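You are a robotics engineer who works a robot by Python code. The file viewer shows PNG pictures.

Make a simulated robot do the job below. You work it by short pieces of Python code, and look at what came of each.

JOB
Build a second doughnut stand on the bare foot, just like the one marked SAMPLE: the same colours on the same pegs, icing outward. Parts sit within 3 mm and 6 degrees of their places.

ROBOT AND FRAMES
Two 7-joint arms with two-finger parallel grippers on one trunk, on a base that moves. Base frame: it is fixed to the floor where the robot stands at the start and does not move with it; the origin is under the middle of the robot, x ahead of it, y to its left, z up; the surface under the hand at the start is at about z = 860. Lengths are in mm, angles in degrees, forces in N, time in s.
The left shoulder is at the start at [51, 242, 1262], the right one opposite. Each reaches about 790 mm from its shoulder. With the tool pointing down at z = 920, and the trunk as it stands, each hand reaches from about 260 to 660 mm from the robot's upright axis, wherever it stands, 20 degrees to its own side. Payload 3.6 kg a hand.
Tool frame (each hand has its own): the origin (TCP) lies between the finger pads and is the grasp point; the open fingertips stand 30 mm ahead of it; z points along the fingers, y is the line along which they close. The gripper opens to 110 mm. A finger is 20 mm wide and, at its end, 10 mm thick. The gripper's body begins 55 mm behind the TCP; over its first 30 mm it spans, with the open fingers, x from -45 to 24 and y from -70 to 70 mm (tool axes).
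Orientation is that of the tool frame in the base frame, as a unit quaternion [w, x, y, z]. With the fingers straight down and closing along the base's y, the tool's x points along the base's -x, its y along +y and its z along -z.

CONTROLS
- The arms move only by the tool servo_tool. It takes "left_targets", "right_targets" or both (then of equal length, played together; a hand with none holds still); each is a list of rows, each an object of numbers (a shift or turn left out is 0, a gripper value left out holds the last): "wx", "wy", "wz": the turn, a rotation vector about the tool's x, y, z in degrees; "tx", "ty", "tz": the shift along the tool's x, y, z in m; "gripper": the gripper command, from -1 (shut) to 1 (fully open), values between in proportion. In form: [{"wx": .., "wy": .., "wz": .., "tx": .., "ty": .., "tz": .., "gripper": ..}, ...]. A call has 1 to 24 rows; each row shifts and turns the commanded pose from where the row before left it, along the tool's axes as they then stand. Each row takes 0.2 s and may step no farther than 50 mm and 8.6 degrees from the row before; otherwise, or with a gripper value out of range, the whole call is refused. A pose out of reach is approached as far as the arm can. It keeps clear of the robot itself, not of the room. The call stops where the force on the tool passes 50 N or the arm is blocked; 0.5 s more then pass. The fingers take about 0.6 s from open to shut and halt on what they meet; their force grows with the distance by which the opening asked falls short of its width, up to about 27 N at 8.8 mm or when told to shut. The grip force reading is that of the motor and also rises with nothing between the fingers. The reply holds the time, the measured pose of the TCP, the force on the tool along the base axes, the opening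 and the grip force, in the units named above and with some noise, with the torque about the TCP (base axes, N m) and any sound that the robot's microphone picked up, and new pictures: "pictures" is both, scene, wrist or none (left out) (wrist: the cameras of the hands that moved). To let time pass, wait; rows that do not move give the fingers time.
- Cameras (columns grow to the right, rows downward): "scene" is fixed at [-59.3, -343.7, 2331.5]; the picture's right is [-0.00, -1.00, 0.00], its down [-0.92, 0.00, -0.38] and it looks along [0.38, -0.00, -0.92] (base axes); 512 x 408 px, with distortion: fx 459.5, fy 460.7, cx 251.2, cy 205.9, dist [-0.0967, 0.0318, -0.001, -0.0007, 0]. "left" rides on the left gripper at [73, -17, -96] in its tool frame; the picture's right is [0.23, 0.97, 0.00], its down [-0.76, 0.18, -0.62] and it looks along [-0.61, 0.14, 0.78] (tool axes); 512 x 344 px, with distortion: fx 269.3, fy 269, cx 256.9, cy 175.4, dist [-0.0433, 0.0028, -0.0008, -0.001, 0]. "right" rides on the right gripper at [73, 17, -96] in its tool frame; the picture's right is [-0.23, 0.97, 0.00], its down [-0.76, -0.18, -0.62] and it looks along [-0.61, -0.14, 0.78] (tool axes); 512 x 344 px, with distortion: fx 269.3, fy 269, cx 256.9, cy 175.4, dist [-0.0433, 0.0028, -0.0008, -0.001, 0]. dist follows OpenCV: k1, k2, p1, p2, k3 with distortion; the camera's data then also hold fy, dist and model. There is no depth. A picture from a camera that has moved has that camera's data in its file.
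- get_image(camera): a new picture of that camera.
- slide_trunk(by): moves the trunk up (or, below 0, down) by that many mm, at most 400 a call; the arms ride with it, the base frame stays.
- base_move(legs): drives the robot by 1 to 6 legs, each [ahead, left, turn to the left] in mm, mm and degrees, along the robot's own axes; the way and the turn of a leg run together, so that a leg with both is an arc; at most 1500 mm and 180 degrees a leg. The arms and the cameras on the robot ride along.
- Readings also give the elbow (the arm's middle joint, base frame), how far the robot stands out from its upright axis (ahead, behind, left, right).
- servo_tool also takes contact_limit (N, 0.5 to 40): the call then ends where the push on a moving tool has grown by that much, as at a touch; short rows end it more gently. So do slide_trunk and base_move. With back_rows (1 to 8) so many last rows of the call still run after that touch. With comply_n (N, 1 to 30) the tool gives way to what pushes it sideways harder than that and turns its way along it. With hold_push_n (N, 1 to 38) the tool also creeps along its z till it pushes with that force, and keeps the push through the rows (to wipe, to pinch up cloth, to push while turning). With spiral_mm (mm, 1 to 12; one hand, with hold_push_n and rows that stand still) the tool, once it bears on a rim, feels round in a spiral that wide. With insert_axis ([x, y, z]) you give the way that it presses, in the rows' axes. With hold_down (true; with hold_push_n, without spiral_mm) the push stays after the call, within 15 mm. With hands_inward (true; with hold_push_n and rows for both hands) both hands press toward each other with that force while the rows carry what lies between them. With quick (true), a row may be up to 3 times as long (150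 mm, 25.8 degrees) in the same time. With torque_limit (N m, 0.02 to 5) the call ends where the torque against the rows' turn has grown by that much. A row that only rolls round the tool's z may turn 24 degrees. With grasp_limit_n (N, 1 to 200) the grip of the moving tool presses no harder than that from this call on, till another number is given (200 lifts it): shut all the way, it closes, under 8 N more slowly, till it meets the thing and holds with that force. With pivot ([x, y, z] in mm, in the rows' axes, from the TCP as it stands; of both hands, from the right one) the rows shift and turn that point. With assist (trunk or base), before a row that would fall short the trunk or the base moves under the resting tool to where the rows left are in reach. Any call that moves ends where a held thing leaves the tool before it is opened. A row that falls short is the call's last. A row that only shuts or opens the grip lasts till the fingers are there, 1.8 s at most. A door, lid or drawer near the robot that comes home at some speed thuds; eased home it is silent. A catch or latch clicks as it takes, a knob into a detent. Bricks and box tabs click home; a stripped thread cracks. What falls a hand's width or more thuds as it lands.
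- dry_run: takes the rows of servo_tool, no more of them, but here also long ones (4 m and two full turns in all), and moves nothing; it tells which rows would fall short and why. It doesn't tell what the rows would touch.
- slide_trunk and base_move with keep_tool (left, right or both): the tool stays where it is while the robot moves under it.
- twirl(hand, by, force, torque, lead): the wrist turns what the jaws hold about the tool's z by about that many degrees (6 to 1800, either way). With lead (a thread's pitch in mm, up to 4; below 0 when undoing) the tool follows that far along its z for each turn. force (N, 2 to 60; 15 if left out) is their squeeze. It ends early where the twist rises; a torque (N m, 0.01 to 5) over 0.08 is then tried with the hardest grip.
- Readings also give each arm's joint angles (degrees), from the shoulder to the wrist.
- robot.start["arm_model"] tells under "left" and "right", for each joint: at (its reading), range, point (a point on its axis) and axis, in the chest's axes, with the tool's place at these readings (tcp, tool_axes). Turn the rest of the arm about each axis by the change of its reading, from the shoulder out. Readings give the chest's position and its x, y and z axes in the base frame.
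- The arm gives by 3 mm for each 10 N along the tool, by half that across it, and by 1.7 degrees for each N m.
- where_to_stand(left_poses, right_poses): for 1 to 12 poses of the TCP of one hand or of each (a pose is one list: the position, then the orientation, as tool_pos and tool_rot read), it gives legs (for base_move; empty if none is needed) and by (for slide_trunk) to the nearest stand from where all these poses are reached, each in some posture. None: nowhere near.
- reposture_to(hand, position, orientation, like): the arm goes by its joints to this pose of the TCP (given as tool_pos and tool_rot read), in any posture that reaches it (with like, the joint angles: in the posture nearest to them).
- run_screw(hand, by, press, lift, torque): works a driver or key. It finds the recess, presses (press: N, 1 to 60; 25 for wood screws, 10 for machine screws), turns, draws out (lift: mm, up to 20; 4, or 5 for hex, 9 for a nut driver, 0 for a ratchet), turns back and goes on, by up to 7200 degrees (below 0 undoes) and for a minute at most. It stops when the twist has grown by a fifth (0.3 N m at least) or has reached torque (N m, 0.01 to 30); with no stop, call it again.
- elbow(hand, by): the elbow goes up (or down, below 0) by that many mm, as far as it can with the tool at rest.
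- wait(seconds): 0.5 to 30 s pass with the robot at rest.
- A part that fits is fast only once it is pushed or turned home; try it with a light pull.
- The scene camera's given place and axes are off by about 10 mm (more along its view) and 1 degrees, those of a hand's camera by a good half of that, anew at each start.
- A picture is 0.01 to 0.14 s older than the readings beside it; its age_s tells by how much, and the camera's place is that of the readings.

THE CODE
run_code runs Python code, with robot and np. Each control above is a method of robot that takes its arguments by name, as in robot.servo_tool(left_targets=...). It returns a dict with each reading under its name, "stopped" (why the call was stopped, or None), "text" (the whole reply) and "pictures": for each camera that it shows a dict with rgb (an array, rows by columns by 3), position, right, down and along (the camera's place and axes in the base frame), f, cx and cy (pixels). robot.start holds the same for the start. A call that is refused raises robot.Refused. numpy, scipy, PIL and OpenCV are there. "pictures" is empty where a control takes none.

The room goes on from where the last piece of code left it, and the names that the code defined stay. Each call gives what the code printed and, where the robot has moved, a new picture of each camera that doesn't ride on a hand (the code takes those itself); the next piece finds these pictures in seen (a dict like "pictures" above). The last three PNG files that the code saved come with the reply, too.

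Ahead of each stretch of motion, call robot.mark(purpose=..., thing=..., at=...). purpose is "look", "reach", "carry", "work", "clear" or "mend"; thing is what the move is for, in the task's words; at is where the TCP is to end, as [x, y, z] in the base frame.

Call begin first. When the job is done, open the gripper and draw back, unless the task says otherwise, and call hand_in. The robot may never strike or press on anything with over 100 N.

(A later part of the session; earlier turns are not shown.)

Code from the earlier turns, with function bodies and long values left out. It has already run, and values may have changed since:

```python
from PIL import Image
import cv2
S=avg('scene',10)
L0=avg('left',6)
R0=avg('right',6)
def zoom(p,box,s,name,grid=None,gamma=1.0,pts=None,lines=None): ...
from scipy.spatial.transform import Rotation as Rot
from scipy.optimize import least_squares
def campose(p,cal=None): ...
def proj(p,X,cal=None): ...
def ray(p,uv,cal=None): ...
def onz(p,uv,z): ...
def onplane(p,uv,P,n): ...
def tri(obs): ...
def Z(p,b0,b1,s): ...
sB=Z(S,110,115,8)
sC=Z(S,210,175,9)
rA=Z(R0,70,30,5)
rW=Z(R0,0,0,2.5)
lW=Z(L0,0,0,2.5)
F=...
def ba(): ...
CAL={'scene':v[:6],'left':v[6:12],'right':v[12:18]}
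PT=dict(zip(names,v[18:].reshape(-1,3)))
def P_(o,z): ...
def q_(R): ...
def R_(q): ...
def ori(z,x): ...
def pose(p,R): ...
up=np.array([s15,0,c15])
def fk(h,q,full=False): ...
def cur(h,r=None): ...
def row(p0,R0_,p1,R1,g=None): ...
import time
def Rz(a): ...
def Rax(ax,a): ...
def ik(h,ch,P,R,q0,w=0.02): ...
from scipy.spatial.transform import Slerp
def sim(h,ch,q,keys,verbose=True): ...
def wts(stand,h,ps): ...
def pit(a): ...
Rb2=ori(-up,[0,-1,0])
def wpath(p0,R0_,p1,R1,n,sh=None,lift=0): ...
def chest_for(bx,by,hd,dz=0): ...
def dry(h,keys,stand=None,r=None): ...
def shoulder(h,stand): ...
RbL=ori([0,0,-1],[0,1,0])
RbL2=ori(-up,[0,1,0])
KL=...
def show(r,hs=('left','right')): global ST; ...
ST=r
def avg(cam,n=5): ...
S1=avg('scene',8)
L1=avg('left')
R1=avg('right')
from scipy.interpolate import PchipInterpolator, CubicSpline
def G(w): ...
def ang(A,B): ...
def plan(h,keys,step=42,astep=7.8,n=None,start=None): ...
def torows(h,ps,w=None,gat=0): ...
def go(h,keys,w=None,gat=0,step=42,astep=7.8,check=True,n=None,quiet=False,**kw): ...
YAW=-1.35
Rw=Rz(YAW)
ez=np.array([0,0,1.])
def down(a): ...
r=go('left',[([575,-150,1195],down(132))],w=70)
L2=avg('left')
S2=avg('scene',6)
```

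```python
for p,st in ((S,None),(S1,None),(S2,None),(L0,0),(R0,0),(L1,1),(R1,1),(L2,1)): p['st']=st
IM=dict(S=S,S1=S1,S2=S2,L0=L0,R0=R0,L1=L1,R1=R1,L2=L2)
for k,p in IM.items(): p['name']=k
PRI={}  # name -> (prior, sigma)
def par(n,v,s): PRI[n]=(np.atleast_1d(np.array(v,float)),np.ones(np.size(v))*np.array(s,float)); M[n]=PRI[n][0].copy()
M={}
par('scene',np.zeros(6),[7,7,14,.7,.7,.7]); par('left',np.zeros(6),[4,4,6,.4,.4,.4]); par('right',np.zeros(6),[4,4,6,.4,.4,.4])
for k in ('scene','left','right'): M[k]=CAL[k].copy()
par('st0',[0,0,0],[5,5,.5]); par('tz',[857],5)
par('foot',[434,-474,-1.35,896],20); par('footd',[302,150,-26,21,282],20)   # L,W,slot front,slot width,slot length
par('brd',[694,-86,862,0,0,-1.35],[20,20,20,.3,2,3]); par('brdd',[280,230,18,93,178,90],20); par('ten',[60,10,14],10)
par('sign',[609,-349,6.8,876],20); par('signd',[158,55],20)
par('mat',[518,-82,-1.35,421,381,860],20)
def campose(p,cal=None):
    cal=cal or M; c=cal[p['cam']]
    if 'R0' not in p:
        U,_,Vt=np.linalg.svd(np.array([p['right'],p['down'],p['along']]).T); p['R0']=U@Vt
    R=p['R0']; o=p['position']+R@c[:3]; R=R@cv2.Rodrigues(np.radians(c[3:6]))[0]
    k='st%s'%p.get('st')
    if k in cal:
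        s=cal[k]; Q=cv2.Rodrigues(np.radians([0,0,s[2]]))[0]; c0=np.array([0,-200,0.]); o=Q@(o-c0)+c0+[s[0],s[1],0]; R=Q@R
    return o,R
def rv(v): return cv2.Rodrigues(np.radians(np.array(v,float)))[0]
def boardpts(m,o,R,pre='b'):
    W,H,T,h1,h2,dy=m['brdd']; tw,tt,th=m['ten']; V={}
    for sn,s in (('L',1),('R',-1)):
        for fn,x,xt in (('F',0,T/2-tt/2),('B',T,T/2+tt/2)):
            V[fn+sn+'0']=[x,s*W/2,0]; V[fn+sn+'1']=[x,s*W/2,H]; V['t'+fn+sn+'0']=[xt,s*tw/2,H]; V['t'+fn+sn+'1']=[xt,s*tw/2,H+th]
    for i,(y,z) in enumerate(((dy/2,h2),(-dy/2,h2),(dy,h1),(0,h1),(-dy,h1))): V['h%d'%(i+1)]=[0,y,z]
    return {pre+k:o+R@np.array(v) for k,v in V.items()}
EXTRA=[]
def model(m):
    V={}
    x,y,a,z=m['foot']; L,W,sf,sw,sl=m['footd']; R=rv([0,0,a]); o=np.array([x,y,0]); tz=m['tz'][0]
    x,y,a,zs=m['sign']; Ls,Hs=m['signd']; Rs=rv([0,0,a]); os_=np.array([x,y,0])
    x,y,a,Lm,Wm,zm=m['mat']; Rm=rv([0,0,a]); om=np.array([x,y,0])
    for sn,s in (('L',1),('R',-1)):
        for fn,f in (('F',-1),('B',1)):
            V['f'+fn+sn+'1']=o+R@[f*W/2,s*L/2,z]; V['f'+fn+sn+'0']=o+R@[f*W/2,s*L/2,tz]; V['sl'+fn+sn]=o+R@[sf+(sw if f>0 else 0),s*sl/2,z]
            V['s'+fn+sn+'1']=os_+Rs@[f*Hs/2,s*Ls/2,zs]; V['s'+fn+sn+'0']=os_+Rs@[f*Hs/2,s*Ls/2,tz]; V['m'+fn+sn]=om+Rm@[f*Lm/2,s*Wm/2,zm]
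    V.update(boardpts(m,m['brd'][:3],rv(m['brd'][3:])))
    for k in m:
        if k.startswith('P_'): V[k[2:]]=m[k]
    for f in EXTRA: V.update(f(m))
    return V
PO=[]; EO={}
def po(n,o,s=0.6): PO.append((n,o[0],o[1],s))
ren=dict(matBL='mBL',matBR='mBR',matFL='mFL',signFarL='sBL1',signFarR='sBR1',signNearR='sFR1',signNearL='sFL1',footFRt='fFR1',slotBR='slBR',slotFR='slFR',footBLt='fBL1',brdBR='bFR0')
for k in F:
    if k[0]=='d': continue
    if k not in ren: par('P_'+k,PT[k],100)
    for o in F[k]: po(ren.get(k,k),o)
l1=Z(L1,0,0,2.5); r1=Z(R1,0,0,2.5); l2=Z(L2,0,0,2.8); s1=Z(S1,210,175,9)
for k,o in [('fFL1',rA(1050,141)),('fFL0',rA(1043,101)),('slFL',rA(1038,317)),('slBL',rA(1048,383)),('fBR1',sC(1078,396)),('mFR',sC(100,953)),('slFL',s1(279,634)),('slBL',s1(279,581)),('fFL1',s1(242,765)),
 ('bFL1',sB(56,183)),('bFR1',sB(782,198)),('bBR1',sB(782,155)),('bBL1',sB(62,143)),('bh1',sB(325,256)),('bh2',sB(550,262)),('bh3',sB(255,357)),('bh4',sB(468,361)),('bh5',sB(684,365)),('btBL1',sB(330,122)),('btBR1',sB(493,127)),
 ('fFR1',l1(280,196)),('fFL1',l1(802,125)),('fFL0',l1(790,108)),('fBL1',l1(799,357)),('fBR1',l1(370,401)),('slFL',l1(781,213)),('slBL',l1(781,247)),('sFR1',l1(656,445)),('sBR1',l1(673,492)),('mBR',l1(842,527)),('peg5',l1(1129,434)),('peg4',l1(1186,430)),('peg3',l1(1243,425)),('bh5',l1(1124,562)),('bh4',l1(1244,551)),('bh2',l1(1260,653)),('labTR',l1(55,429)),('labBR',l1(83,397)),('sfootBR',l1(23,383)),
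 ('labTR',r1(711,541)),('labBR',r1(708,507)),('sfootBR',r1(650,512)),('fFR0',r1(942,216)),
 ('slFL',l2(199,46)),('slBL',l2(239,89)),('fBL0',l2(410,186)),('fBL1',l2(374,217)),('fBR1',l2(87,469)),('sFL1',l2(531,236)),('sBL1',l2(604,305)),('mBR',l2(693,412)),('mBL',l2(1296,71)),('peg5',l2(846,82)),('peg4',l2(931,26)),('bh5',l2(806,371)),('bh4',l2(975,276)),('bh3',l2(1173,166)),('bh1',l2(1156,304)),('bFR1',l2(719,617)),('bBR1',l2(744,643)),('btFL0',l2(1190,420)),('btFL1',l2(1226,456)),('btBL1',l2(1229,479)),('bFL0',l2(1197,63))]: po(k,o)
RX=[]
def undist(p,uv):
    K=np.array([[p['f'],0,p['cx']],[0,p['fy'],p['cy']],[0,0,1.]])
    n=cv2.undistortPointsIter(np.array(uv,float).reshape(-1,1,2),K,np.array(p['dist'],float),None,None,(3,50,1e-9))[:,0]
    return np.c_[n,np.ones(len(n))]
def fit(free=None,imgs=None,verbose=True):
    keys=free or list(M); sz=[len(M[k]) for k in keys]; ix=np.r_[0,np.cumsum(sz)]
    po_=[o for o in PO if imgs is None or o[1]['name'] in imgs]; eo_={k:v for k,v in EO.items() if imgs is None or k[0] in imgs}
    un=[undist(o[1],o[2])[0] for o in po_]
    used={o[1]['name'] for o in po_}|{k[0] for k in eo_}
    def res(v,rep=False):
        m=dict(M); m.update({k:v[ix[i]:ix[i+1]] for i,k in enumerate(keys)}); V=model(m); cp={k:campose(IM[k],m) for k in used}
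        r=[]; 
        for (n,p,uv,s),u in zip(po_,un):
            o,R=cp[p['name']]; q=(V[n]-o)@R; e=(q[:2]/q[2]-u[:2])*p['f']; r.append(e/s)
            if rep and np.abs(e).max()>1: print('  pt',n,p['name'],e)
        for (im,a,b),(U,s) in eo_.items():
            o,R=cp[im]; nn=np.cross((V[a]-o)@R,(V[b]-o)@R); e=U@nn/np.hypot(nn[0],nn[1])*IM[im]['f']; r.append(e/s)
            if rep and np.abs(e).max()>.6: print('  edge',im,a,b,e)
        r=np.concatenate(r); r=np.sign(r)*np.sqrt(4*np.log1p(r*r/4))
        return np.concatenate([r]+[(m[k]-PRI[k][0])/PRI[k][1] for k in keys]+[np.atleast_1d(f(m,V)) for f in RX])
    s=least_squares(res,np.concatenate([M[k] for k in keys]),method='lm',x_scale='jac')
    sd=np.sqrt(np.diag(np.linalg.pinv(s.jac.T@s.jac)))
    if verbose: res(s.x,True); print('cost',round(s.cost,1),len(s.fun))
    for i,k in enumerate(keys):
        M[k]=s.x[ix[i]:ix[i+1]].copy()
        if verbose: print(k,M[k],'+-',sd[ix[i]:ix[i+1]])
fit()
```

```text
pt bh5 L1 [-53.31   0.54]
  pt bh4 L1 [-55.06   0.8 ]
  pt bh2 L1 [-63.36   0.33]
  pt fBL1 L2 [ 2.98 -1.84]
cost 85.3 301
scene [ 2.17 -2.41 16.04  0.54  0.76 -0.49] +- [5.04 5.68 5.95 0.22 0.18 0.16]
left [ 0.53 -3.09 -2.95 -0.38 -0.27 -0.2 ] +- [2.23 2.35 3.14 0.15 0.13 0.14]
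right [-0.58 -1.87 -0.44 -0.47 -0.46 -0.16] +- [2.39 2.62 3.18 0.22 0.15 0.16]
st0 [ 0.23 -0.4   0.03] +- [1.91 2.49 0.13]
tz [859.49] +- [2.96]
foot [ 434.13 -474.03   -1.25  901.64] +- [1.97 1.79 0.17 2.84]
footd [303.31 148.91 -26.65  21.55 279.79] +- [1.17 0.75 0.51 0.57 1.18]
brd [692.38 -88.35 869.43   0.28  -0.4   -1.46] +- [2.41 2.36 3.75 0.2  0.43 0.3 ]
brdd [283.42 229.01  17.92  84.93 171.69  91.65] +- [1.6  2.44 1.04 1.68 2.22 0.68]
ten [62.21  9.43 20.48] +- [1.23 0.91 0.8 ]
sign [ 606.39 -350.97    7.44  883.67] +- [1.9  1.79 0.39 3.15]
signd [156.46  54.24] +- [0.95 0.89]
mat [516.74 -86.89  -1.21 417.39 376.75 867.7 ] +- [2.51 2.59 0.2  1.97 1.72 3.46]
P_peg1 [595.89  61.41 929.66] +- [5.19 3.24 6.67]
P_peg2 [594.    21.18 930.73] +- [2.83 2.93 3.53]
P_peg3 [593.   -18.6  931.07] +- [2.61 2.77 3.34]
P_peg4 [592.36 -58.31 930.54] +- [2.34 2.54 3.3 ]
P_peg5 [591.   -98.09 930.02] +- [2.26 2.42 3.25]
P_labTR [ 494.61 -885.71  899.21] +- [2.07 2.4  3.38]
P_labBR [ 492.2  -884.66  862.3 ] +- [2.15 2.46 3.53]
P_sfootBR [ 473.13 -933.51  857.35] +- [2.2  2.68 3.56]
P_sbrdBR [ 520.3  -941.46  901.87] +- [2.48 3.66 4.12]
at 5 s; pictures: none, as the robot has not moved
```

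```python
PO[:]=[(({'bh5':'bh4','bh4':'bh3','bh2':'bh1'}.get(n,n) if p is L1 else n),p,uv,s) for n,p,uv,s in PO if not (n=='fBL1' and p is L2)]
fit(verbose=False)
from scipy.ndimage import map_coordinates, gaussian_filter1d
def edgepts(p,A,B,t0=0.04,t1=0.96,rng=2.0,thr=2.0,mask=True):
    uv=proj(p,np.array([A,B])); n=int(min(400,max(8,np.linalg.norm(uv[1]-uv[0])*(t1-t0))))
    t=np.linspace(t0,t1,n); uv=proj(p,A+(B-A)*t[:,None]); d=np.gradient(uv,axis=0); d/=np.linalg.norm(d,axis=1)[:,None]; nn=np.c_[-d[:,1],d[:,0]]
    s=np.arange(-rng-2,rng+2.01,.25); Q=uv[:,None]+nn[:,None]*s[None,:,None]; a=p['rgbf']; H,W=a.shape[:2]
    ok=(Q[...,0].min(1)>0)&(Q[...,0].max(1)<W-1)&(Q[...,1].min(1)>0)&(Q[...,1].max(1)<H-1)
    I=np.stack([map_coordinates(a[...,c],[Q[...,1],Q[...,0]],order=1,mode='nearest') for c in range(3)],-1)
    if mask: ok&=~((I[...,1]>1.2*I[...,0]+2).any(1))
    g=np.linalg.norm(gaussian_filter1d(I,2,axis=1,order=1),axis=-1)*4; out=[]
    for i in np.where(ok)[0]:
        j=8+np.argmax(g[i,8:-8])
        if g[i,j]<thr or j==8 or j==len(s)-9: continue
        w=np.maximum(0,g[i,j-5:j+6]-0.5*g[i,j]); off=(w*s[j-5:j+6]).sum()/w.sum(); out.append((t[i],off,*(uv[i]+nn[i]*off)))
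    return np.array(out)
def addedge(p,a,b,t0=0.04,t1=0.96,s=0.2,V=None,**kw):
    V=V or model(M); e=edgepts(p,V[a],V[b],t0,t1,**kw); EO.pop((p['name'],a,b),None)
    if len(e)<6: print('no edge',p['name'],a,b); return
    k=np.abs(e[:,1]-np.median(e[:,1]))<1.0
    for th in (.7,.5,.35):
        c=np.polyfit(e[k,0],e[k,1],1); k=np.abs(np.polyval(c,e[:,0])-e[:,1])<th
        if k.sum()<6: print('weak',p['name'],a,b); return
    U=undist(p,e[k,2:])[:,:2]; m=U.mean(0); _,_,Vt=np.linalg.svd(U-m); sd=((U-m)@Vt[0]).std()*1.3
    EO[(p['name'],a,b)]=(np.c_[np.array([m-sd*Vt[0],m+sd*Vt[0]]),[1,1]],s*(1.5 if k.sum()<15 else 1))
ft='fFL1-fFR1 fBL1-fBR1 fFL1-fBL1 fFR1-fBR1 slFL-slFR slBL-slBR slFL-slBL slFR-slBR '; sg='sFL1-sFR1 sBL1-sBR1 sFL1-sBL1 sFR1-sBR1 '
ED={'S2':ft+sg+'mFL-mFR mFL-mBL:.02:.5 mFR-mBR:.02:.6','S':'bFL1-bFR1 bFR0-bFR1:.3:.95 bFL0-bFL1:.25:.45 bBL1-bBR1:.65:.97 bBR1-bBL1:.65:.97 mBL-mBR:.87:.99 mFL-mBL mFR-mBR:.82:.98',
'R0':ft+sg+'mFR-mBR:.02:.6 mBL-mBR:.88:.99 bFR0-bFR1:.01:.12','L0':'mFL-mFR mFL-mBL mFR-mBR:.02:.6 sBL1-sBR1 mBL-mBR:.01:.11 bFL0-bFL1:.14:.25',
'L1':ft.replace('slFR-slBR','')+sg+'mFR-mBR:.02:.6 mBL-mBR:.88:.99','R1':'fFL1-fFR1 fBL1-fBR1 slFL-slFR slBL-slBR',
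'L2':'fBL1-fBR1 fFR1-fBR1 slFL-slFR slBL-slBR slFL-slBL fFL1-fBL1 fFL0-fBL0 sFL1-sFR1 sBL1-sBR1:.04:.3 mFR-mBR:.2:.6 mBR-mFR:.02:.22 mFL-mBL:.8:.98 bFR0-bFR1:.4:.98 bFL0-bFL1:.2:.9 bFL1-bFR1 bBL1-bBR1:.02:.33 bBR1-bBL1:.02:.3 bFR1-bBR1 btFL1-btFR1 btBL1-btBR1 btFL0-btFR0 btFL0-btFL1'}
def edges(names,**kw):
    V=model(M)
    for k in names:
        for e in ED[k].split():
            w=e.split(':'); a,b=w[0].split('-'); addedge(IM[k],a,b,*map(float,w[1:]),V=V,**kw)
PO[:]=[(n,p,uv,0.9) for n,p,uv,s in PO]
edges(ED); fit()
def wire(p,es,V=None):
    V=V or model(M); return [proj(p,V[a]+(V[b]-V[a])*np.linspace(0,1,12)[:,None]) for a,b in (e.split(':')[0].split('-') for e in es.split())]
def sheet(ims,name,cols=2):
    w=max(i.width for i in ims);h=max(i.height for i in ims); o=Image.new('RGB',(w*cols,h*((len(ims)+cols-1)//cols)))
    for i,m in enumerate(ims): o.paste(m,(i%cols*w,i//cols*h))
    o.save(name)
def tips(p,P,R,w): return proj(p,np.array([P+R@[x,y*w/2,30] for x in (10,-10) for y in (-1,1)]))
tl0=tips(L0,*cur('left',robot.start),109.9); tr0=tips(R0,*cur('right',robot.start),109.9); tl2=tips(L2,*cur('left'),69.9)
sheet([zoom(L0,(120,88,170,138),9,None,10,.5,tl0),zoom(L2,(160,95,210,145),9,None,10,.5,tl2),zoom(R0,(135,130,185,180),9,None,10,.5,tr0),zoom(L0,(330,132,380,182),9,None,10,.5,tl0),zoom(L2,(298,125,348,175),9,None,10,.5,tl2),zoom(R0,(350,88,400,138),9,None,10,.5,tr0)],'s.png',3)
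```

```text
no edge L1 sFL1 sBL1
  pt bFR0 R0 [-0.13  1.3 ]
  pt fFR1 L1 [-1.68 -0.26]
  pt sBR1 L1 [-0.01  1.11]
  pt sBL1 L2 [ 1.47 -0.9 ]
  pt btFL0 L2 [-0.89 -1.93]
  pt btFL1 L2 [-1.09 -0.14]
  pt bFL0 L2 [-2.58 -0.39]
  edge R0 fFL1 fBL1 [0.89 0.24]
  edge L2 slFL slFR [0.93 0.64]
  edge L2 sFL1 sFR1 [ 0.11 -1.26]
  edge L2 btFL0 btFR0 [-0.89 -0.86]
cost 90.9 463
scene [ 1.99 -9.29 12.53  0.22  0.74 -0.59] +- [4.15 4.35 5.59 0.16 0.14 0.14]
left [ 2.39 -1.2  -2.32  0.15 -0.31 -0.41] +- [2.07 2.16 3.09 0.07 0.1  0.11]
right [-0.46 -1.3   0.85 -0.26 -0.53 -0.36] +- [2.27 2.3  3.1  0.12 0.12 0.12]
st0 [-1.16  1.99 -0.  ] +- [1.73 2.22 0.06]
tz [857.17] +- [2.76]
foot [ 432.99 -473.25   -1.13  900.39] +- [1.84 1.64 0.14 2.72]
footd [305.73 150.04 -26.7   22.08 281.51] +- [0.95 0.49 0.17 0.18 0.91]
brd [689.55 -87.51 868.87   0.1   -0.1   -1.07] +- [1.98 2.22 3.79 0.12 0.19 0.18]
brdd [282.01 229.36  18.41  89.47 175.15  90.97] +- [1.07 2.74 0.22 2.69 2.78 0.7 ]
ten [60.9   9.75 21.71] +- [0.9  0.25 0.18]
sign [ 606.6  -349.26    7.58  879.75] +- [1.59 1.62 0.22 2.81]
signd [158.19  55.64] +- [0.63 0.31]
mat [515.78 -84.03  -1.18 420.67 379.63 862.44] +- [2.28 2.4  0.15 1.35 1.21 2.78]
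P_peg1 [596.66  65.29 922.98] +- [7.01 3.47 8.91]
P_peg2 [593.31  24.52 926.19] +- [3.09 3.04 3.64]
P_peg3 [592.12 -15.52 926.84] +- [2.78 2.84 3.36]
P_peg4 [592.16 -55.7  926.21] +- [2.38 2.51 3.36]
P_peg5 [590.78 -95.83 925.99] +- [2.32 2.39 3.36]
P_labTR [ 494.73 -886.24  896.85] +- [2.27 2.74 3.58]
P_labBR [ 492.06 -885.2   859.97] +- [2.33 2.85 3.8 ]
P_sfootBR [ 472.95 -934.09  855.31] +- [2.38 3.17 3.88]
P_sbrdBR [ 520.66 -942.88  899.58] +- [2.89 4.62 4.62]
at 5 s; pictures: s.png
```

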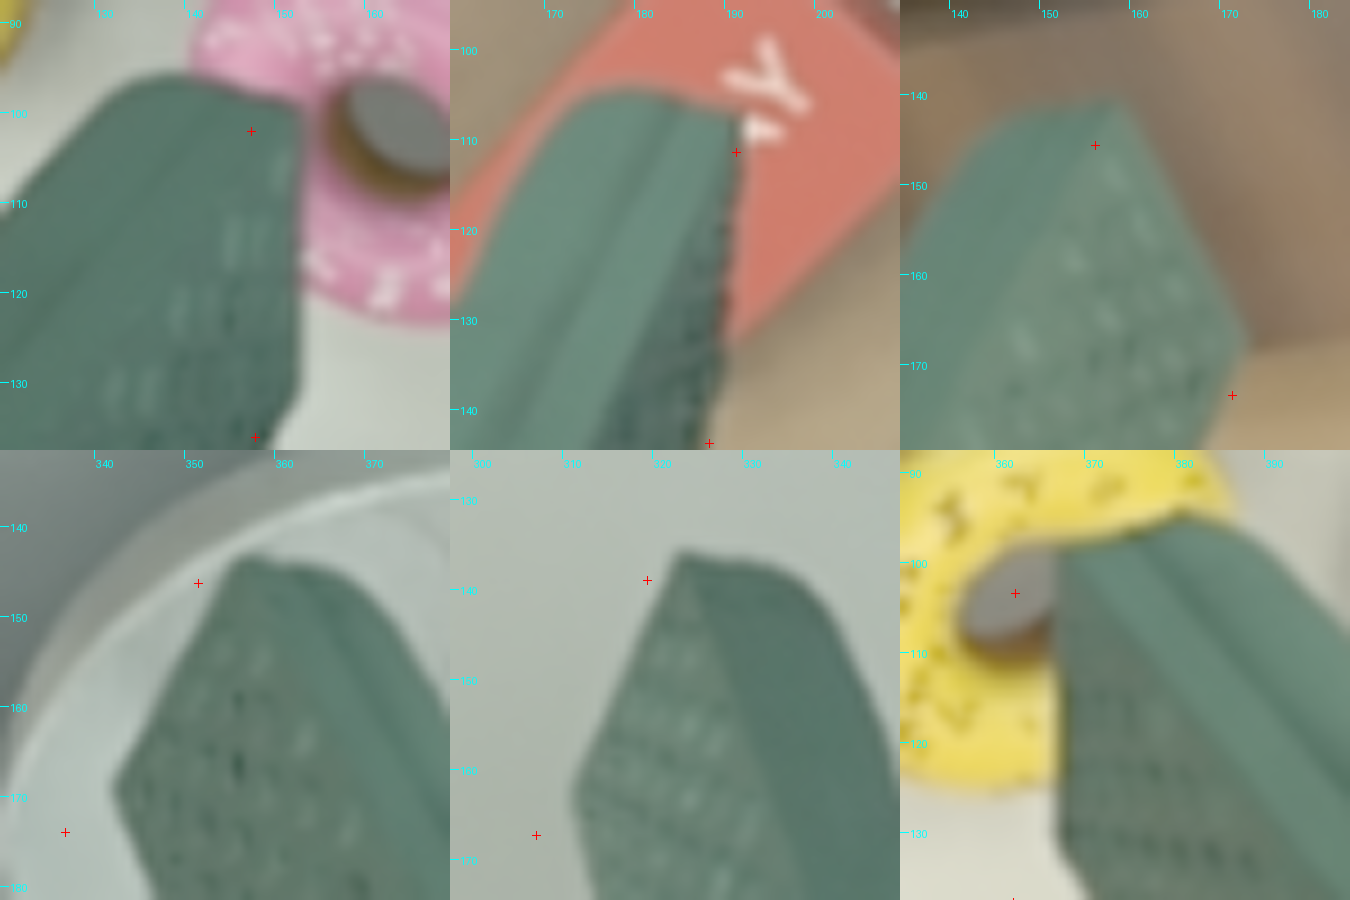

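```python
par('fing',[9,30,0],[1.5,.5,.3]); par('scr',[24,22,48,-72],[3,10,10,20])
TP={'L0':cur('left',robot.start)+(109.9,),'R0':cur('right',robot.start)+(109.9,),'L2':cur('left')+(69.9,)}
def fingm(m):
    V={}; hw,z,dy=m['fing']; xs,y1,y2,zs=m['scr']
    for k,(P,R,w) in TP.items():
        if k[1]=='0':
            s=m['st0']; Q=rv([0,0,s[2]]); c0=np.array([0,-200,0.]); P=Q@(P-c0)+c0+[s[0],s[1],0]; R=Q@R
        for xn,x in (('p',1),('m',-1)):
            for yn,y in (('p',1),('m',-1)): V[k+xn+yn]=P+R@[x*hw,y*(w/2+dy),z]
        for i,y in enumerate((-y2,-y1,y1,y2)): V[k+'s%d'%i]=P+R@[xs,y,zs]
    return V
EXTRA.append(fingm)
for n_,p,uv in [('L0pm',L0,(153.2,99.2)),('L0mm',L0,(153.1,131.1)),('L2pm',L2,(192.6,106.8)),('L0pp',L0,(356,142.8)),('L0mp',L0,(341.8,169.3)),('L2pp',L2,(322.8,135.6)),('L2mp',L2,(310.9,162.9)),('R0pm',R0,(159.2,140.4)),('R0mm',R0,(173.6,167.3)),('R0pp',R0,(366.8,98)),('R0mp',R0,(366.9,130.7))]: po(n_,(p,np.array(uv)),.5)
for i,o in enumerate([lW(159,566),lW(408,606),lW(935,682),lW(1112,706)]): po('L0s%d'%i,o,.8)
for i,o in enumerate([rW(156,713),rW(340,694),rW(895,626),rW(1160,589)]): po('R0s%d'%i,o,.8)
RX.append(lambda m,V:[(m['mat'][5]-m['tz'][0]-2)/1.5])
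fit(verbose=False); edges(ED); fit()
allE=ft+sg+'mFL-mFR mFL-mBL mFR-mBR mBL-mBR bFL1-bFR1 bFR0-bFR1 bFL0-bFL1 bBL1-bBR1 bFL0-bFR0 btFL1-btFR1 btBL1-btBR1 btFL0-btFR0 fFL0-fBL0 fFL0-fFR0'
zoom(L2,None,2.8,'l.png',20,0.8,lines=wire(L2,allE))
```

```text
no edge L1 sFL1 sBL1
  pt fBL1 L0 [-0.25  1.04]
  pt bFR0 R0 [-0.13  1.25]
  pt fFR1 L1 [-1.53 -0.26]
  pt sBR1 L1 [-0.05  1.02]
  pt sBL1 L2 [ 1.37 -0.87]
  pt btFL0 L2 [-0.94 -1.9 ]
  pt btFL1 L2 [-1.15 -0.12]
  pt bFL0 L2 [-2.62 -0.39]
  pt L2pm L2 [0.3  2.19]
  pt L2pp L2 [-2.31  1.04]
  pt L2mp L2 [-2.13  0.59]
  edge R0 fFL1 fBL1 [1.03 0.3 ]
  edge L2 slFL slFR [0.98 0.65]
  edge L2 sFL1 sFR1 [ 0.16 -1.32]
  edge L2 btFL0 btFR0 [-0.9  -0.86]
cost 114.5 509
scene [ 3.32 -9.74 11.98  0.26  0.71 -0.6 ] +- [3.6  3.98 1.62 0.15 0.13 0.05]
left [ 1.5   0.82 -3.58  0.16 -0.26 -0.41] +- [0.14 0.36 0.83 0.06 0.03 0.03]
right [-1.    0.55  0.54 -0.31 -0.44 -0.38] +- [0.18 0.36 0.81 0.06 0.06 0.04]
st0 [-1.68  1.68 -0.04] +- [0.32 0.56 0.05]
tz [860.08] +- [0.92]
foot [ 433.55 -473.7    -1.11  902.85] +- [0.34 0.26 0.04 0.77]
footd [305.28 149.86 -26.68  22.04 280.88] +- [0.29 0.2  0.15 0.17 0.36]
brd [689.67 -88.39 871.4    0.13  -0.11  -1.04] +- [0.64 0.39 2.7  0.12 0.18 0.11]
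brdd [281.84 229.25  18.4   89.61 175.21  90.91] +- [0.62 2.63 0.21 2.66 2.71 0.64]
ten [60.76  9.75 21.7 ] +- [0.88 0.24 0.17]
sign [ 606.77 -349.93    7.54  882.36] +- [0.41 0.34 0.17 0.95]
signd [157.85  55.49] +- [0.42 0.27]
mat [516.22 -84.87  -1.15 420.48 379.47 864.82] +- [0.59 0.38 0.05 0.56 0.35 0.85]
P_peg1 [596.94  64.29 925.4 ] +- [6.61 2.19 8.53]
P_peg2 [593.79  23.55 928.4 ] +- [2.12 1.59 2.47]
P_peg3 [592.34 -16.51 929.4 ] +- [1.74 1.4  2.06]
P_peg4 [592.28 -56.64 928.92] +- [1.13 0.86 2.07]
P_peg5 [590.92 -96.72 928.64] +- [1.15 0.82 2.07]
P_labTR [ 495.71 -886.58  898.78] +- [1.7 2.4 2.4]
P_labBR [ 493.04 -885.51  861.91] +- [1.79 2.53 2.74]
P_sfootBR [ 473.94 -934.35  857.26] +- [1.72 2.83 2.79]
P_sbrdBR [ 521.71 -943.22  901.04] +- [2.47 4.42 3.74]
fing [ 9.47 30.08  0.28] +- [0.12 0.49 0.25]
scr [ 23.39  24.76  45.12 -63.12] +- [0.43 0.27 0.46 0.7 ]
at 5 s; pictures: l.png
```

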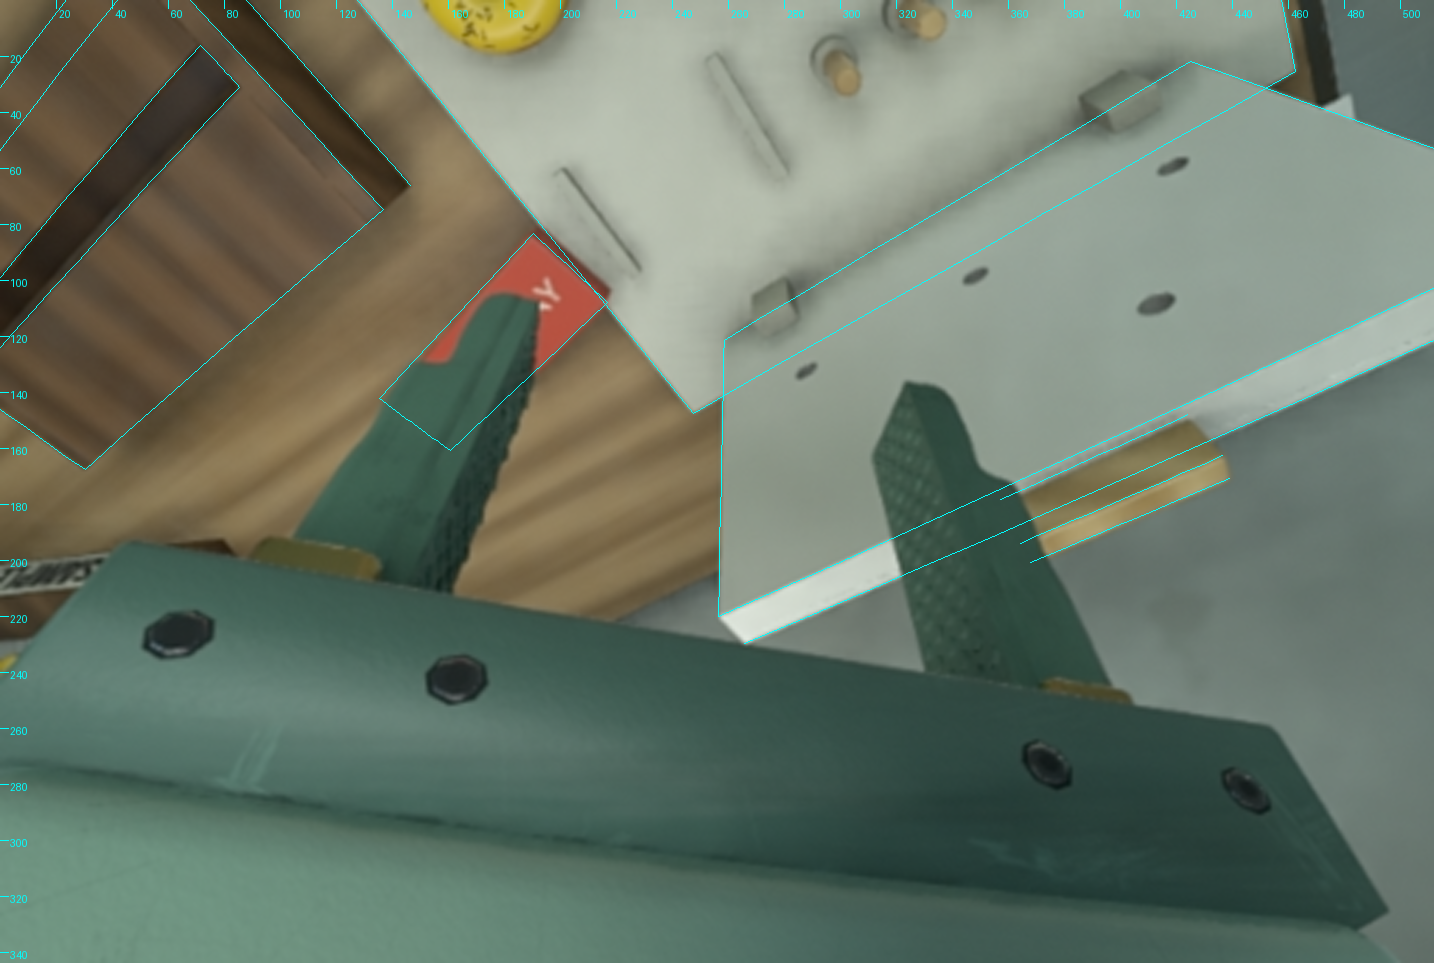

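```python
o=robot.get_image(camera='left'); print(o['text'][:400])
STN=1
def snap(cam,name,n=5):
    global ST
    rs=[robot.get_image(camera=cam) for _ in range(n)]; ps=[r['pictures'][cam] for r in rs]
    p=dict(ps[-1]); p['rgbf']=np.mean([q['rgb'].astype(float) for q in ps],0); p['rgb']=p['rgbf'].round().astype(np.uint8); p['cam']=cam
    for k in ('position','right','down','along'): p[k]=np.mean([q[k] for q in ps],0)
    p['name']=name; p['st']=None if cam=='scene' else STN; IM[name]=p; p['r']=rs[-1]
    if 'left_tool_pos' in rs[-1]: ST=rs[-1]
    return p
for k,h,rr in (('L0','left',robot.start),('R0','right',robot.start),('L2','left',ST)):
    P,R=cur(h,rr); print(k,R.T@(IM[k]['position']-P),(R.T@IM[k]['R0']).T.ravel()*100)
```

```text
taken
L0 [ 71.5  -16.61 -95.43] [ 22.75  97.38   0.26 -76.12  17.95 -62.32 -60.74  13.98  78.2 ]
R0 [ 72.76  16.95 -95.75] [-22.91  97.34   0.03 -76.08 -17.88 -62.38 -60.72 -14.31  78.16]
L2 [ 73.36 -16.61 -97.04] [ 22.67  97.4   -0.01 -76.17  17.72 -62.33 -60.7   14.14  78.2 ]
at 5 s; pictures: none, as the robot has not moved
```

```python
def mount(h):
    s=-1 if h=='left' else 1; a=np.radians(13.12); e=np.arcsin(0.6230)
    u=np.array([np.cos(a),s*np.sin(a),0]); al=-u*np.sin(e)+ez*np.cos(e); dn=-u*np.cos(e)-ez*np.sin(e)
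    return 75*u-96*ez, np.array([np.cross(dn,al),dn,al]).T
def tcp_of(p,h=None):
    t,Q=mount(h or p['cam']); U,_,Vt=np.linalg.svd(np.array([p['right'],p['down'],p['along']]).T); R=U@Vt@Q.T
    return p['position']-R@t,R
for k in ('L0','R0','L1','R1','L2'):
    P,R=tcp_of(IM[k]); print(k,P,np.round(q_(R),4).tolist())
P1,Q1=tcp_of(L1); P2,Q2=tcp_of(L2); rr=row(P1,Q1,P2,Q2); print(rr); print(row(np.array([336.6,-403.4,1195.7]),R_([0.001,0.188,0.982,0]),[575,-150,1195],down(132)))
for k in TP: TP[k]=tcp_of(IM[k])+(TP[k][2],)
fit()
```

```text
L0 [ 349.32   22.31 1195.76] [0.0004, -0.0002, 1.0, -0.0003]
R0 [ 329.44 -340.79 1190.73] [-0.0005, 0.0001, 1.0, -0.0003]
L1 [ 335.1  -402.64 1195.82] [0.0001, 0.1878, 0.9822, -0.0]
R1 [ 182.98 -732.39 1189.46] [-0.0009, 0.1885, 0.9821, 0.0002]
L2 [ 574.12 -150.02 1196.26] [-0.0018, 0.409, 0.9126, -0.001]
{'tx': -0.12897231582126284, 'ty': 0.32297773501732047, 'tz': -0.00041362042912961293, 'wx': 0.15352203241402598, 'wy': 0.2023825713785542, 'wz': 26.630223688810126}
{'tx': -0.1279461801856414, 'ty': 0.32353552125753615, 'tz': 0.0010730612832848126, 'wx': 0.047028854566727986, 'wy': 0.10562853679146429, 'wz': 26.3241702677316}
  pt bFR0 R0 [-0.2   1.25]
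  pt fFR1 L1 [-1.59 -0.37]
  pt sBR1 L1 [-0.    1.18]
  pt sBL1 L2 [ 1.38 -0.84]
  pt btFL0 L2 [-0.94 -1.9 ]
  pt btFL1 L2 [-1.15 -0.12]
  pt bFL0 L2 [-2.37 -0.3 ]
  edge R0 fFL1 fBL1 [1.06 0.3 ]
  edge L2 slFL slFR [1.11 0.77]
  edge L2 sFL1 sFR1 [ 0.13 -1.29]
  edge L2 btFL0 btFR0 [-0.9  -0.86]
cost 100.9 509
scene [  3.8  -11.43  13.25   0.21   0.72  -0.57] +- [3.59 3.96 1.6  0.15 0.13 0.05]
left [ 1.51  1.89 -2.52  0.24 -0.31 -0.41] +- [0.13 0.36 0.81 0.06 0.03 0.03]
right [-1.17  0.82  0.68 -0.3  -0.43 -0.33] +- [0.17 0.36 0.79 0.06 0.06 0.04]
st0 [-1.46  1.01 -0.02] +- [0.32 0.55 0.05]
tz [860.07] +- [0.9]
foot [ 434.02 -474.15   -1.14  902.95] +- [0.33 0.26 0.04 0.76]
footd [305.01 149.74 -26.62  21.98 280.66] +- [0.29 0.2  0.15 0.17 0.36]
brd [690.23 -89.19 871.63   0.15  -0.03  -1.08] +- [0.63 0.39 2.66 0.12 0.18 0.11]
brdd [281.8  228.63  18.38  88.8  174.37  90.87] +- [0.62 2.58 0.21 2.61 2.67 0.64]
ten [60.69  9.74 21.7 ] +- [0.88 0.24 0.17]
sign [ 607.14 -350.51    7.57  882.5 ] +- [0.4  0.34 0.17 0.93]
signd [157.79  55.5 ] +- [0.42 0.27]
mat [516.84 -85.61  -1.18 419.86 379.26 864.71] +- [0.58 0.38 0.05 0.56 0.35 0.84]
P_peg1 [597.93  63.57 924.88] +- [6.6  2.18 8.54]
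P_peg2 [594.23  22.8  928.74] +- [2.11 1.59 2.46]
P_peg3 [593.24 -17.13 929.06] +- [1.73 1.39 2.05]
P_peg4 [593.08 -57.39 928.43] +- [1.11 0.86 2.04]
P_peg5 [591.69 -97.47 928.21] +- [1.14 0.81 2.04]
P_labTR [ 496.05 -886.92  898.61] +- [1.7  2.4  2.39]
P_labBR [ 493.34 -885.81  861.79] +- [1.78 2.53 2.72]
P_sfootBR [ 474.24 -934.67  857.09] +- [1.72 2.82 2.77]
P_sbrdBR [ 521.91 -943.38  900.96] +- [2.47 4.42 3.73]
fing [ 9.47 30.08  0.39] +- [0.11 0.49 0.24]
scr [ 23.37  24.81  45.22 -63.32] +- [0.41 0.25 0.42 0.7 ]
at 5 s; pictures: none, as the robot has not moved
```

```python
CUR={}
def sync(h):
    p=robot.get_image(camera=h)['pictures'][h]; CUR[h]=tcp_of(p,h); return CUR[h]
def cur(h,r=None):
    if r is not None: return np.array(r[h+'_tool_pos'],float),R_(r[h+'_tool_rot'])
    return CUR[h]
def show(r,hs=('left','right')):
    global ST
    ST=r; print('stopped:',r['stopped'],'t',r.get('time_s'))
    for h in ('left','right'): sync(h)
    for h in hs:
        if h+'_tool_pos' in r:
            print(h,CUR[h][0],r[h+'_tool_pos'],'F',r[h+'_wrist_force'],'T',r[h+'_ft_torque'],'w',r[h+'_gripper_width'],r[h+'_finger_force'],'q',r[h+'_joint angles'],'el',r[h+'_elbow'])
    ex_=[l for l in r['text'].split('\n') if not l.startswith(('time_s','left_','right_','trunk travel','robot x','stands out','chest'))]
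    if ex_: print('  !!',ex_)
sync('left');sync('right')
BG=np.array([699.3,-89.8,1080]); RBG=down(90-1.12)
r=go('left',[(BG+[-12,-5,97],down(92)),(BG+[0,0,62],RBG),(BG,RBG)],w=56)
L3=snap('left','L3')
zoom(L3,None,2.8,'l.png',20,0.8,lines=wire(L3,ft+sg+'bFL1-bFR1 bFR0-bFR1 bBL1-bBR1 bFR1-bBR1 btFL1-btFR1 btBL1-btBR1 btFL0-btFL1 btFL1-btBL1 mFR-mBR'))
zoom(L3,None,2.8,'r.png',20,0.8)
```

```text
stopped: None t 7.8
left [ 696.64  -93.07 1079.08] [696.8, -93.1, 1078.6] F [0.0, -0.8, 0.4] T [-0.02, -0.01, 0.0] w 56.3 0.0 q [85.4, 47.5, -68.6, 57.3, 118.5, -121.5, -19.5] el [431.6, 19.8, 1236.5]
  !! ["left joints allow a turn about the tool's z of: [160.0, -200.0]"]
  rows 9 miss [-2.66 -3.27 -0.92] 0.58 []
at 8 s; pictures: scene, l.png, r.png
```

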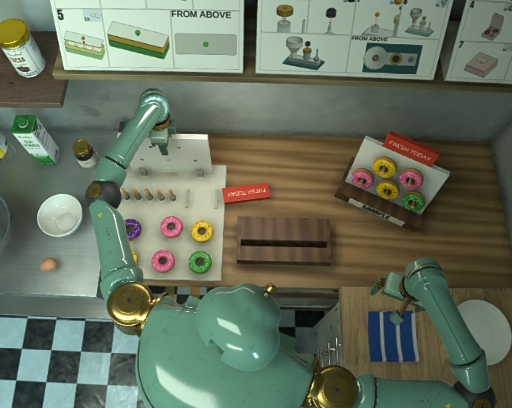

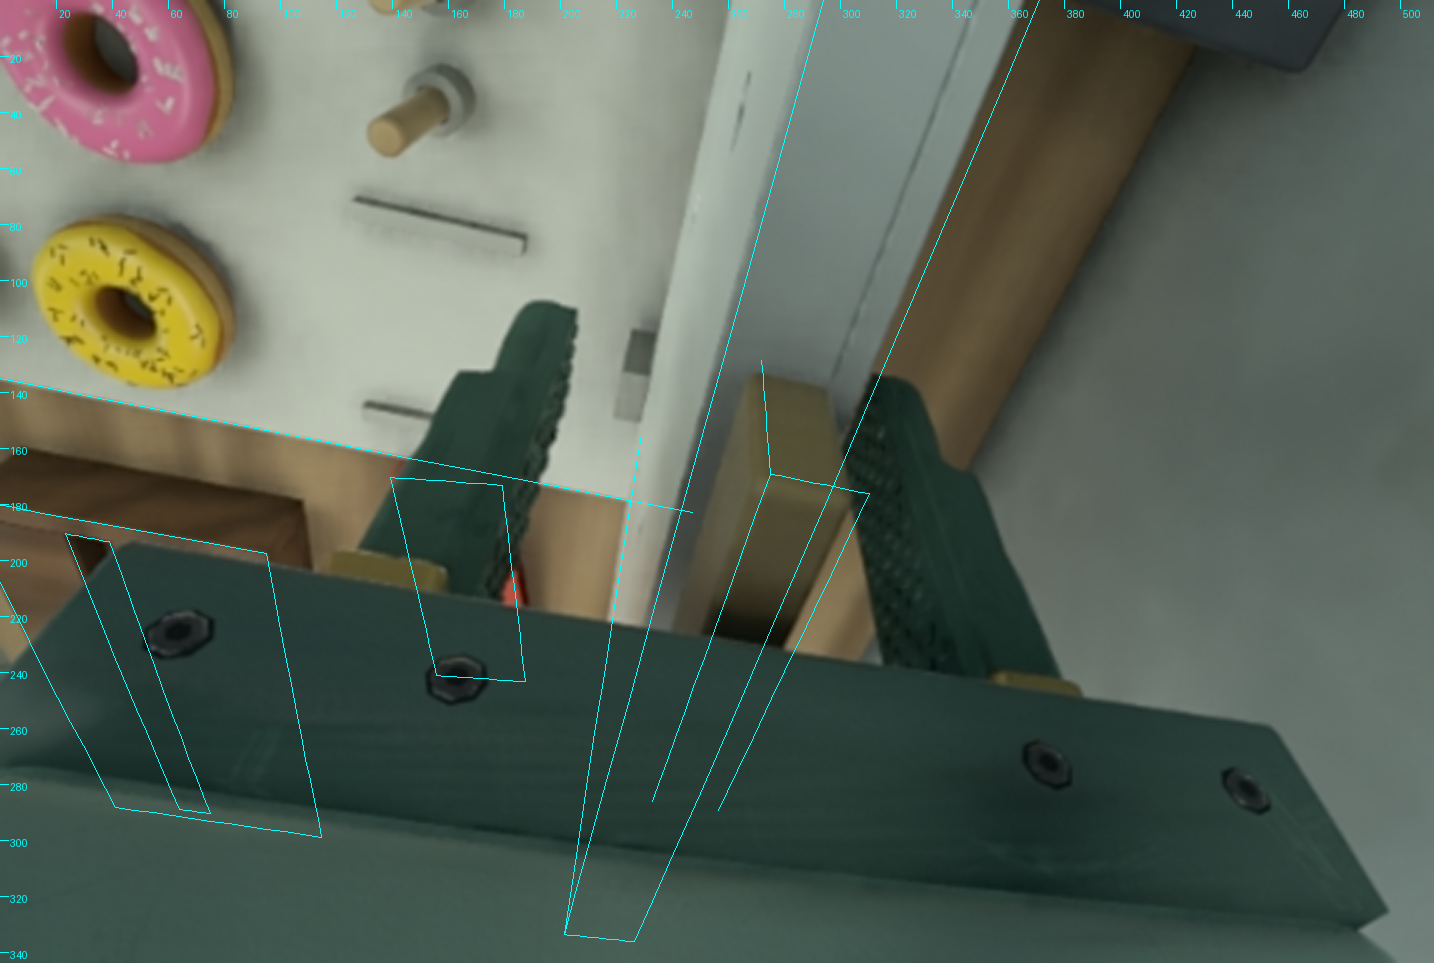

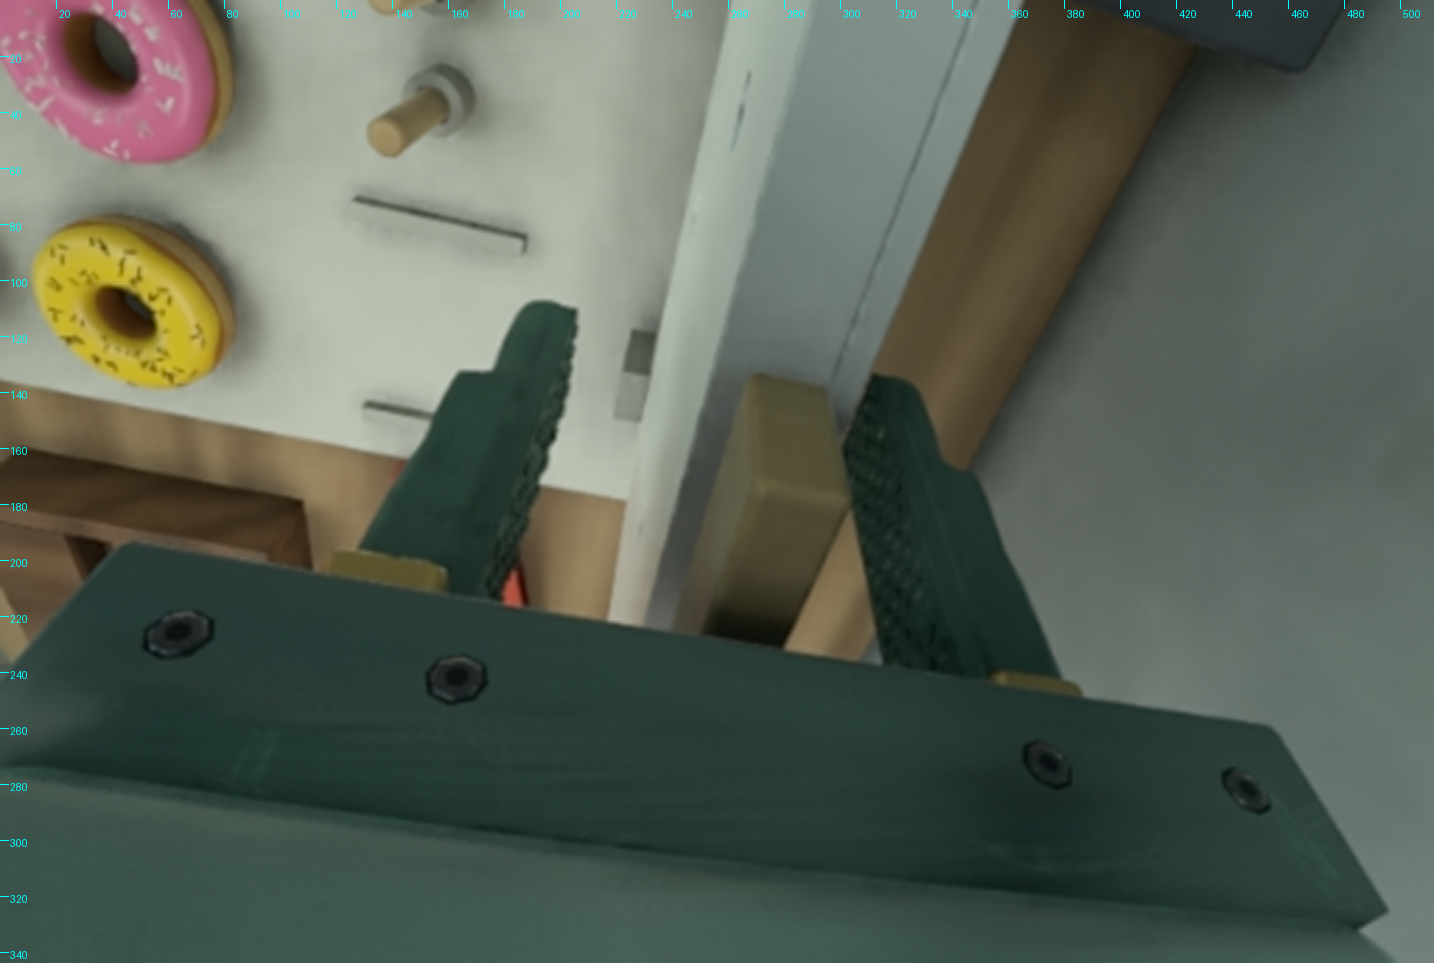

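```python
def campose(p,cal=None):
    cal=cal or M; c=cal[p['cam']]
    if 'R0' not in p:
        U,_,Vt=np.linalg.svd(np.array([p['right'],p['down'],p['along']]).T); p['R0']=U@Vt
    if 'n_'+p.get('name','') in cal: c=c+cal['n_'+p['name']]
    R=p['R0']; o=p['position']+R@c[:3]; R=R@cv2.Rodrigues(np.radians(c[3:6]))[0]
    k='st%s'%p.get('st')
    if k in cal:
        s=cal[k]; Q=cv2.Rodrigues(np.radians([0,0,s[2]]))[0]; c0=np.array([0,-200,0.]); o=Q@(o-c0)+c0+[s[0],s[1],0]; R=Q@R
    return o,R
def toolpose(p,m=None):
    """tool pose consistent with the fitted camera pose"""
    m=m or M; o,R=campose(p,m); c=m[p['cam']]; t,Q=mount(p['cam']); Rn=R@rv(c[3:]).T; Rt=Rn@Q.T
    return o-Rn@c[:3]-Rt@t,Rt
def fingm(m):
    V={}; hw,z,dy=m['fing']; xs,y1,y2,zs=m['scr']
    for k,(_,_,w) in TP.items():
        P,R=toolpose(IM[k],m)
        for xn,x in (('p',1),('m',-1)):
            for yn,y in (('p',1),('m',-1)): V[k+xn+yn]=P+R@[x*hw,y*(w/2+dy),z]
        for i,y in enumerate((-y2,-y1,y1,y2)): V[k+'s%d'%i]=P+R@[xs,y,zs]
    return V
EXTRA[:]=[fingm]
def noisy(k): par('n_'+k,np.zeros(6),[.4,.4,.4,.06,.06,.06])
for k in ('L0','R0','L1','R1','L2','L3'): noisy(k)
l3=Z(L3,0,0,2.8)
for k,o in [('peg5',l3(385,137)),('btFL0',l3(750,371)),('btBL0',l3(828,387)),('btFL1',l3(756,484)),('btBL1',l3(851,500)),('fBL0',l3(304,501)),('slFL',l3(64,534)),('slBL',l3(108,541))]: po(k,o,1.5 if k[1]=='t' else .9)
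def manedge(p,a,b,o1,o2,s=1.): EO[(p['name'],a,b)]=(undist(p,[o1[1],o2[1]]),s)
manedge(L3,'bBL1','bBR1',l3(1027,0),l3(880,360)); manedge(L3,'bFL1','bFR1',l3(811,0),l3(643,620),1.5)
ED['L3']='mFR-mBR:.02:.6 mBR-mFR:.1:.18 fFL0-fBL0:.3:.98 fFL1-fBL1:.3:.85 bFR0-bFR1:.02:.3'
EO.pop(('L2','btFL0','btFR0')); EO.pop(('L2','sFL1','sFR1'))
edges(['L3']); t0=time.time(); fit(); print(time.time()-t0)
P,R=toolpose(L3); V=model(M); c=(V['bFL1']+V['bBR1'])/2; print(c,R.T@(c-P),R*100)
```

```text
pt bFR0 R0 [-0.05  1.1 ]
  pt fFR1 L1 [-1.64 -0.25]
  pt sBR1 L1 [-0.   1.1]
  pt sBL1 L2 [ 1.38 -0.78]
  pt btFL0 L2 [-1.07 -1.92]
  pt btFL1 L2 [-1.22 -0.13]
  pt bFL0 L2 [-2.91 -0.39]
  pt btFL0 L3 [-0.31 -1.3 ]
  pt btBL1 L3 [1.07 0.83]
  edge S2 sFL1 sFR1 [-0.09 -0.61]
  edge S bFR0 bFR1 [0.66 0.65]
  edge R0 fFL1 fBL1 [0.97 0.22]
  edge R0 sFR1 sBR1 [ 0.06 -0.62]
  edge L2 slFL slFR [0.83 0.46]
  edge L3 bBL1 bBR1 [ 0.28 -0.71]
cost 91.8 571
scene [ 2.39 -8.03 14.04  0.34  0.77 -0.58] +- [3.71 3.97 1.97 0.15 0.14 0.07]
left [ 1.43  1.67 -2.77  0.14 -0.29 -0.39] +- [0.17 0.37 0.8  0.07 0.06 0.05]
right [-1.13  0.7   0.47 -0.34 -0.44 -0.34] +- [0.21 0.39 0.78 0.09 0.08 0.06]
st0 [-1.59  0.95 -0.02] +- [0.59 0.88 0.08]
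tz [859.95] +- [0.9]
foot [ 434.21 -474.13   -1.15  903.03] +- [0.5  0.52 0.07 0.84]
footd [304.99 149.9  -26.7   22.08 280.69] +- [0.43 0.26 0.15 0.17 0.48]
brd [689.55 -89.5  872.33   0.04  -0.13  -1.15] +- [0.56 0.52 2.63 0.11 0.11 0.11]
brdd [280.58 228.94  18.32  89.67 174.81  90.32] +- [0.57 2.54 0.18 2.61 2.64 0.62]
ten [59.69  9.78 21.62] +- [0.81 0.21 0.16]
sign [ 607.16 -350.47    7.44  883.02] +- [0.62 0.5  0.18 1.09]
signd [157.74  55.54] +- [0.47 0.33]
mat [516.87 -85.9   -1.19 419.87 378.71 865.6 ] +- [0.6  0.49 0.08 0.71 0.52 0.87]
P_peg1 [597.18  62.95 926.6 ] +- [6.63 2.22 8.54]
P_peg2 [593.85  22.33 929.71] +- [2.14 1.63 2.49]
P_peg3 [592.98 -17.56 930.03] +- [1.76 1.44 2.07]
P_peg4 [592.97 -57.76 929.38] +- [1.15 0.92 2.06]
P_peg5 [591.46 -97.86 929.38] +- [0.7  0.67 1.38]
P_labTR [ 496.04 -886.85  898.9 ] +- [1.88 2.55 2.48]
P_labBR [ 493.39 -885.78  862.05] +- [1.97 2.68 2.82]
P_sfootBR [ 474.28 -934.63  857.33] +- [1.92 2.97 2.88]
P_sbrdBR [ 521.89 -943.03  901.61] +- [2.58 4.49 3.76]
fing [ 9.49 30.08  0.46] +- [0.1  0.49 0.23]
scr [ 23.34  24.94  45.45 -63.28] +- [0.44 0.25 0.43 0.71]
n_L0 [-0.19  0.   -0.4   0.01 -0.04  0.  ] +- [0.37 0.36 0.35 0.05 0.05 0.05]
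n_R0 [ 0.29  0.14  0.03 -0.    0.   -0.  ] +- [0.37 0.36 0.35 0.05 0.05 0.05]
n_L1 [-0.04 -0.24  0.02  0.02 -0.02  0.04] +- [0.36 0.33 0.32 0.05 0.05 0.04]
n_R1 [-0.    0.02 -0.05 -0.    0.01  0.01] +- [0.38 0.37 0.39 0.05 0.06 0.05]
n_L2 [-0.24 -0.18  0.27  0.02  0.01 -0.01] +- [0.33 0.29 0.3  0.05 0.04 0.04]
n_L3 [ 0.33 -0.1  -0.12 -0.03  0.03 -0.03] +- [0.35 0.32 0.37 0.05 0.05 0.05]
7.561147451400757
[ 698.19  -89.86 1101.29] [  3.     1.26 -22.14] [[   0.96   99.99    0.4 ]
 [ 100.     -0.96   -0.21]
 [  -0.21    0.4  -100.  ]]
at 8 s; pictures: none, as the robot has not moved
```

```python
RBG=down(90-1.15); BG=np.array([698.3,-89.9,1079.5])
p,R=cur('left'); rows=[row(p,R,BG,RBG,G(30)),{'gripper':-1}]
r=robot.servo_tool(left_targets=rows); show(r,('left',)); print(cur('left')[1]*100)
L4=snap('left','L4'); zoom(L4,None,2.8,'l.png',20,0.8,lines=wire(L4,'fFL0-fBL0 fFL1-fBL1 bFL1-bFR1 bFR0-bFR1 bBL1-bBR1 bFR1-bBR1 btFL1-btFR1 btBL1-btBR1 btFL0-btFL1 btFL1-btBL1 mFR-mBR'))
```

```text
stopped: None t 8.5
left [ 698.43  -88.83 1079.53] [699.1, -90.1, 1080.0] F [1.3, -1.0, 0.4] T [-0.25, 0.03, 0.03] w 17.8 27.4 q [85.7, 46.9, -68.4, 55.1, 118.7, -122.2, -21.4] el [431.8, 18.3, 1235.1]
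  !! ["left joints allow a turn about the tool's z of: [160.0, -200.0]"]
[[   2.36   99.97   -0.49]
 [  99.97   -2.36   -0.01]
 [  -0.02   -0.49 -100.  ]]
at 9 s; pictures: scene, l.png
```

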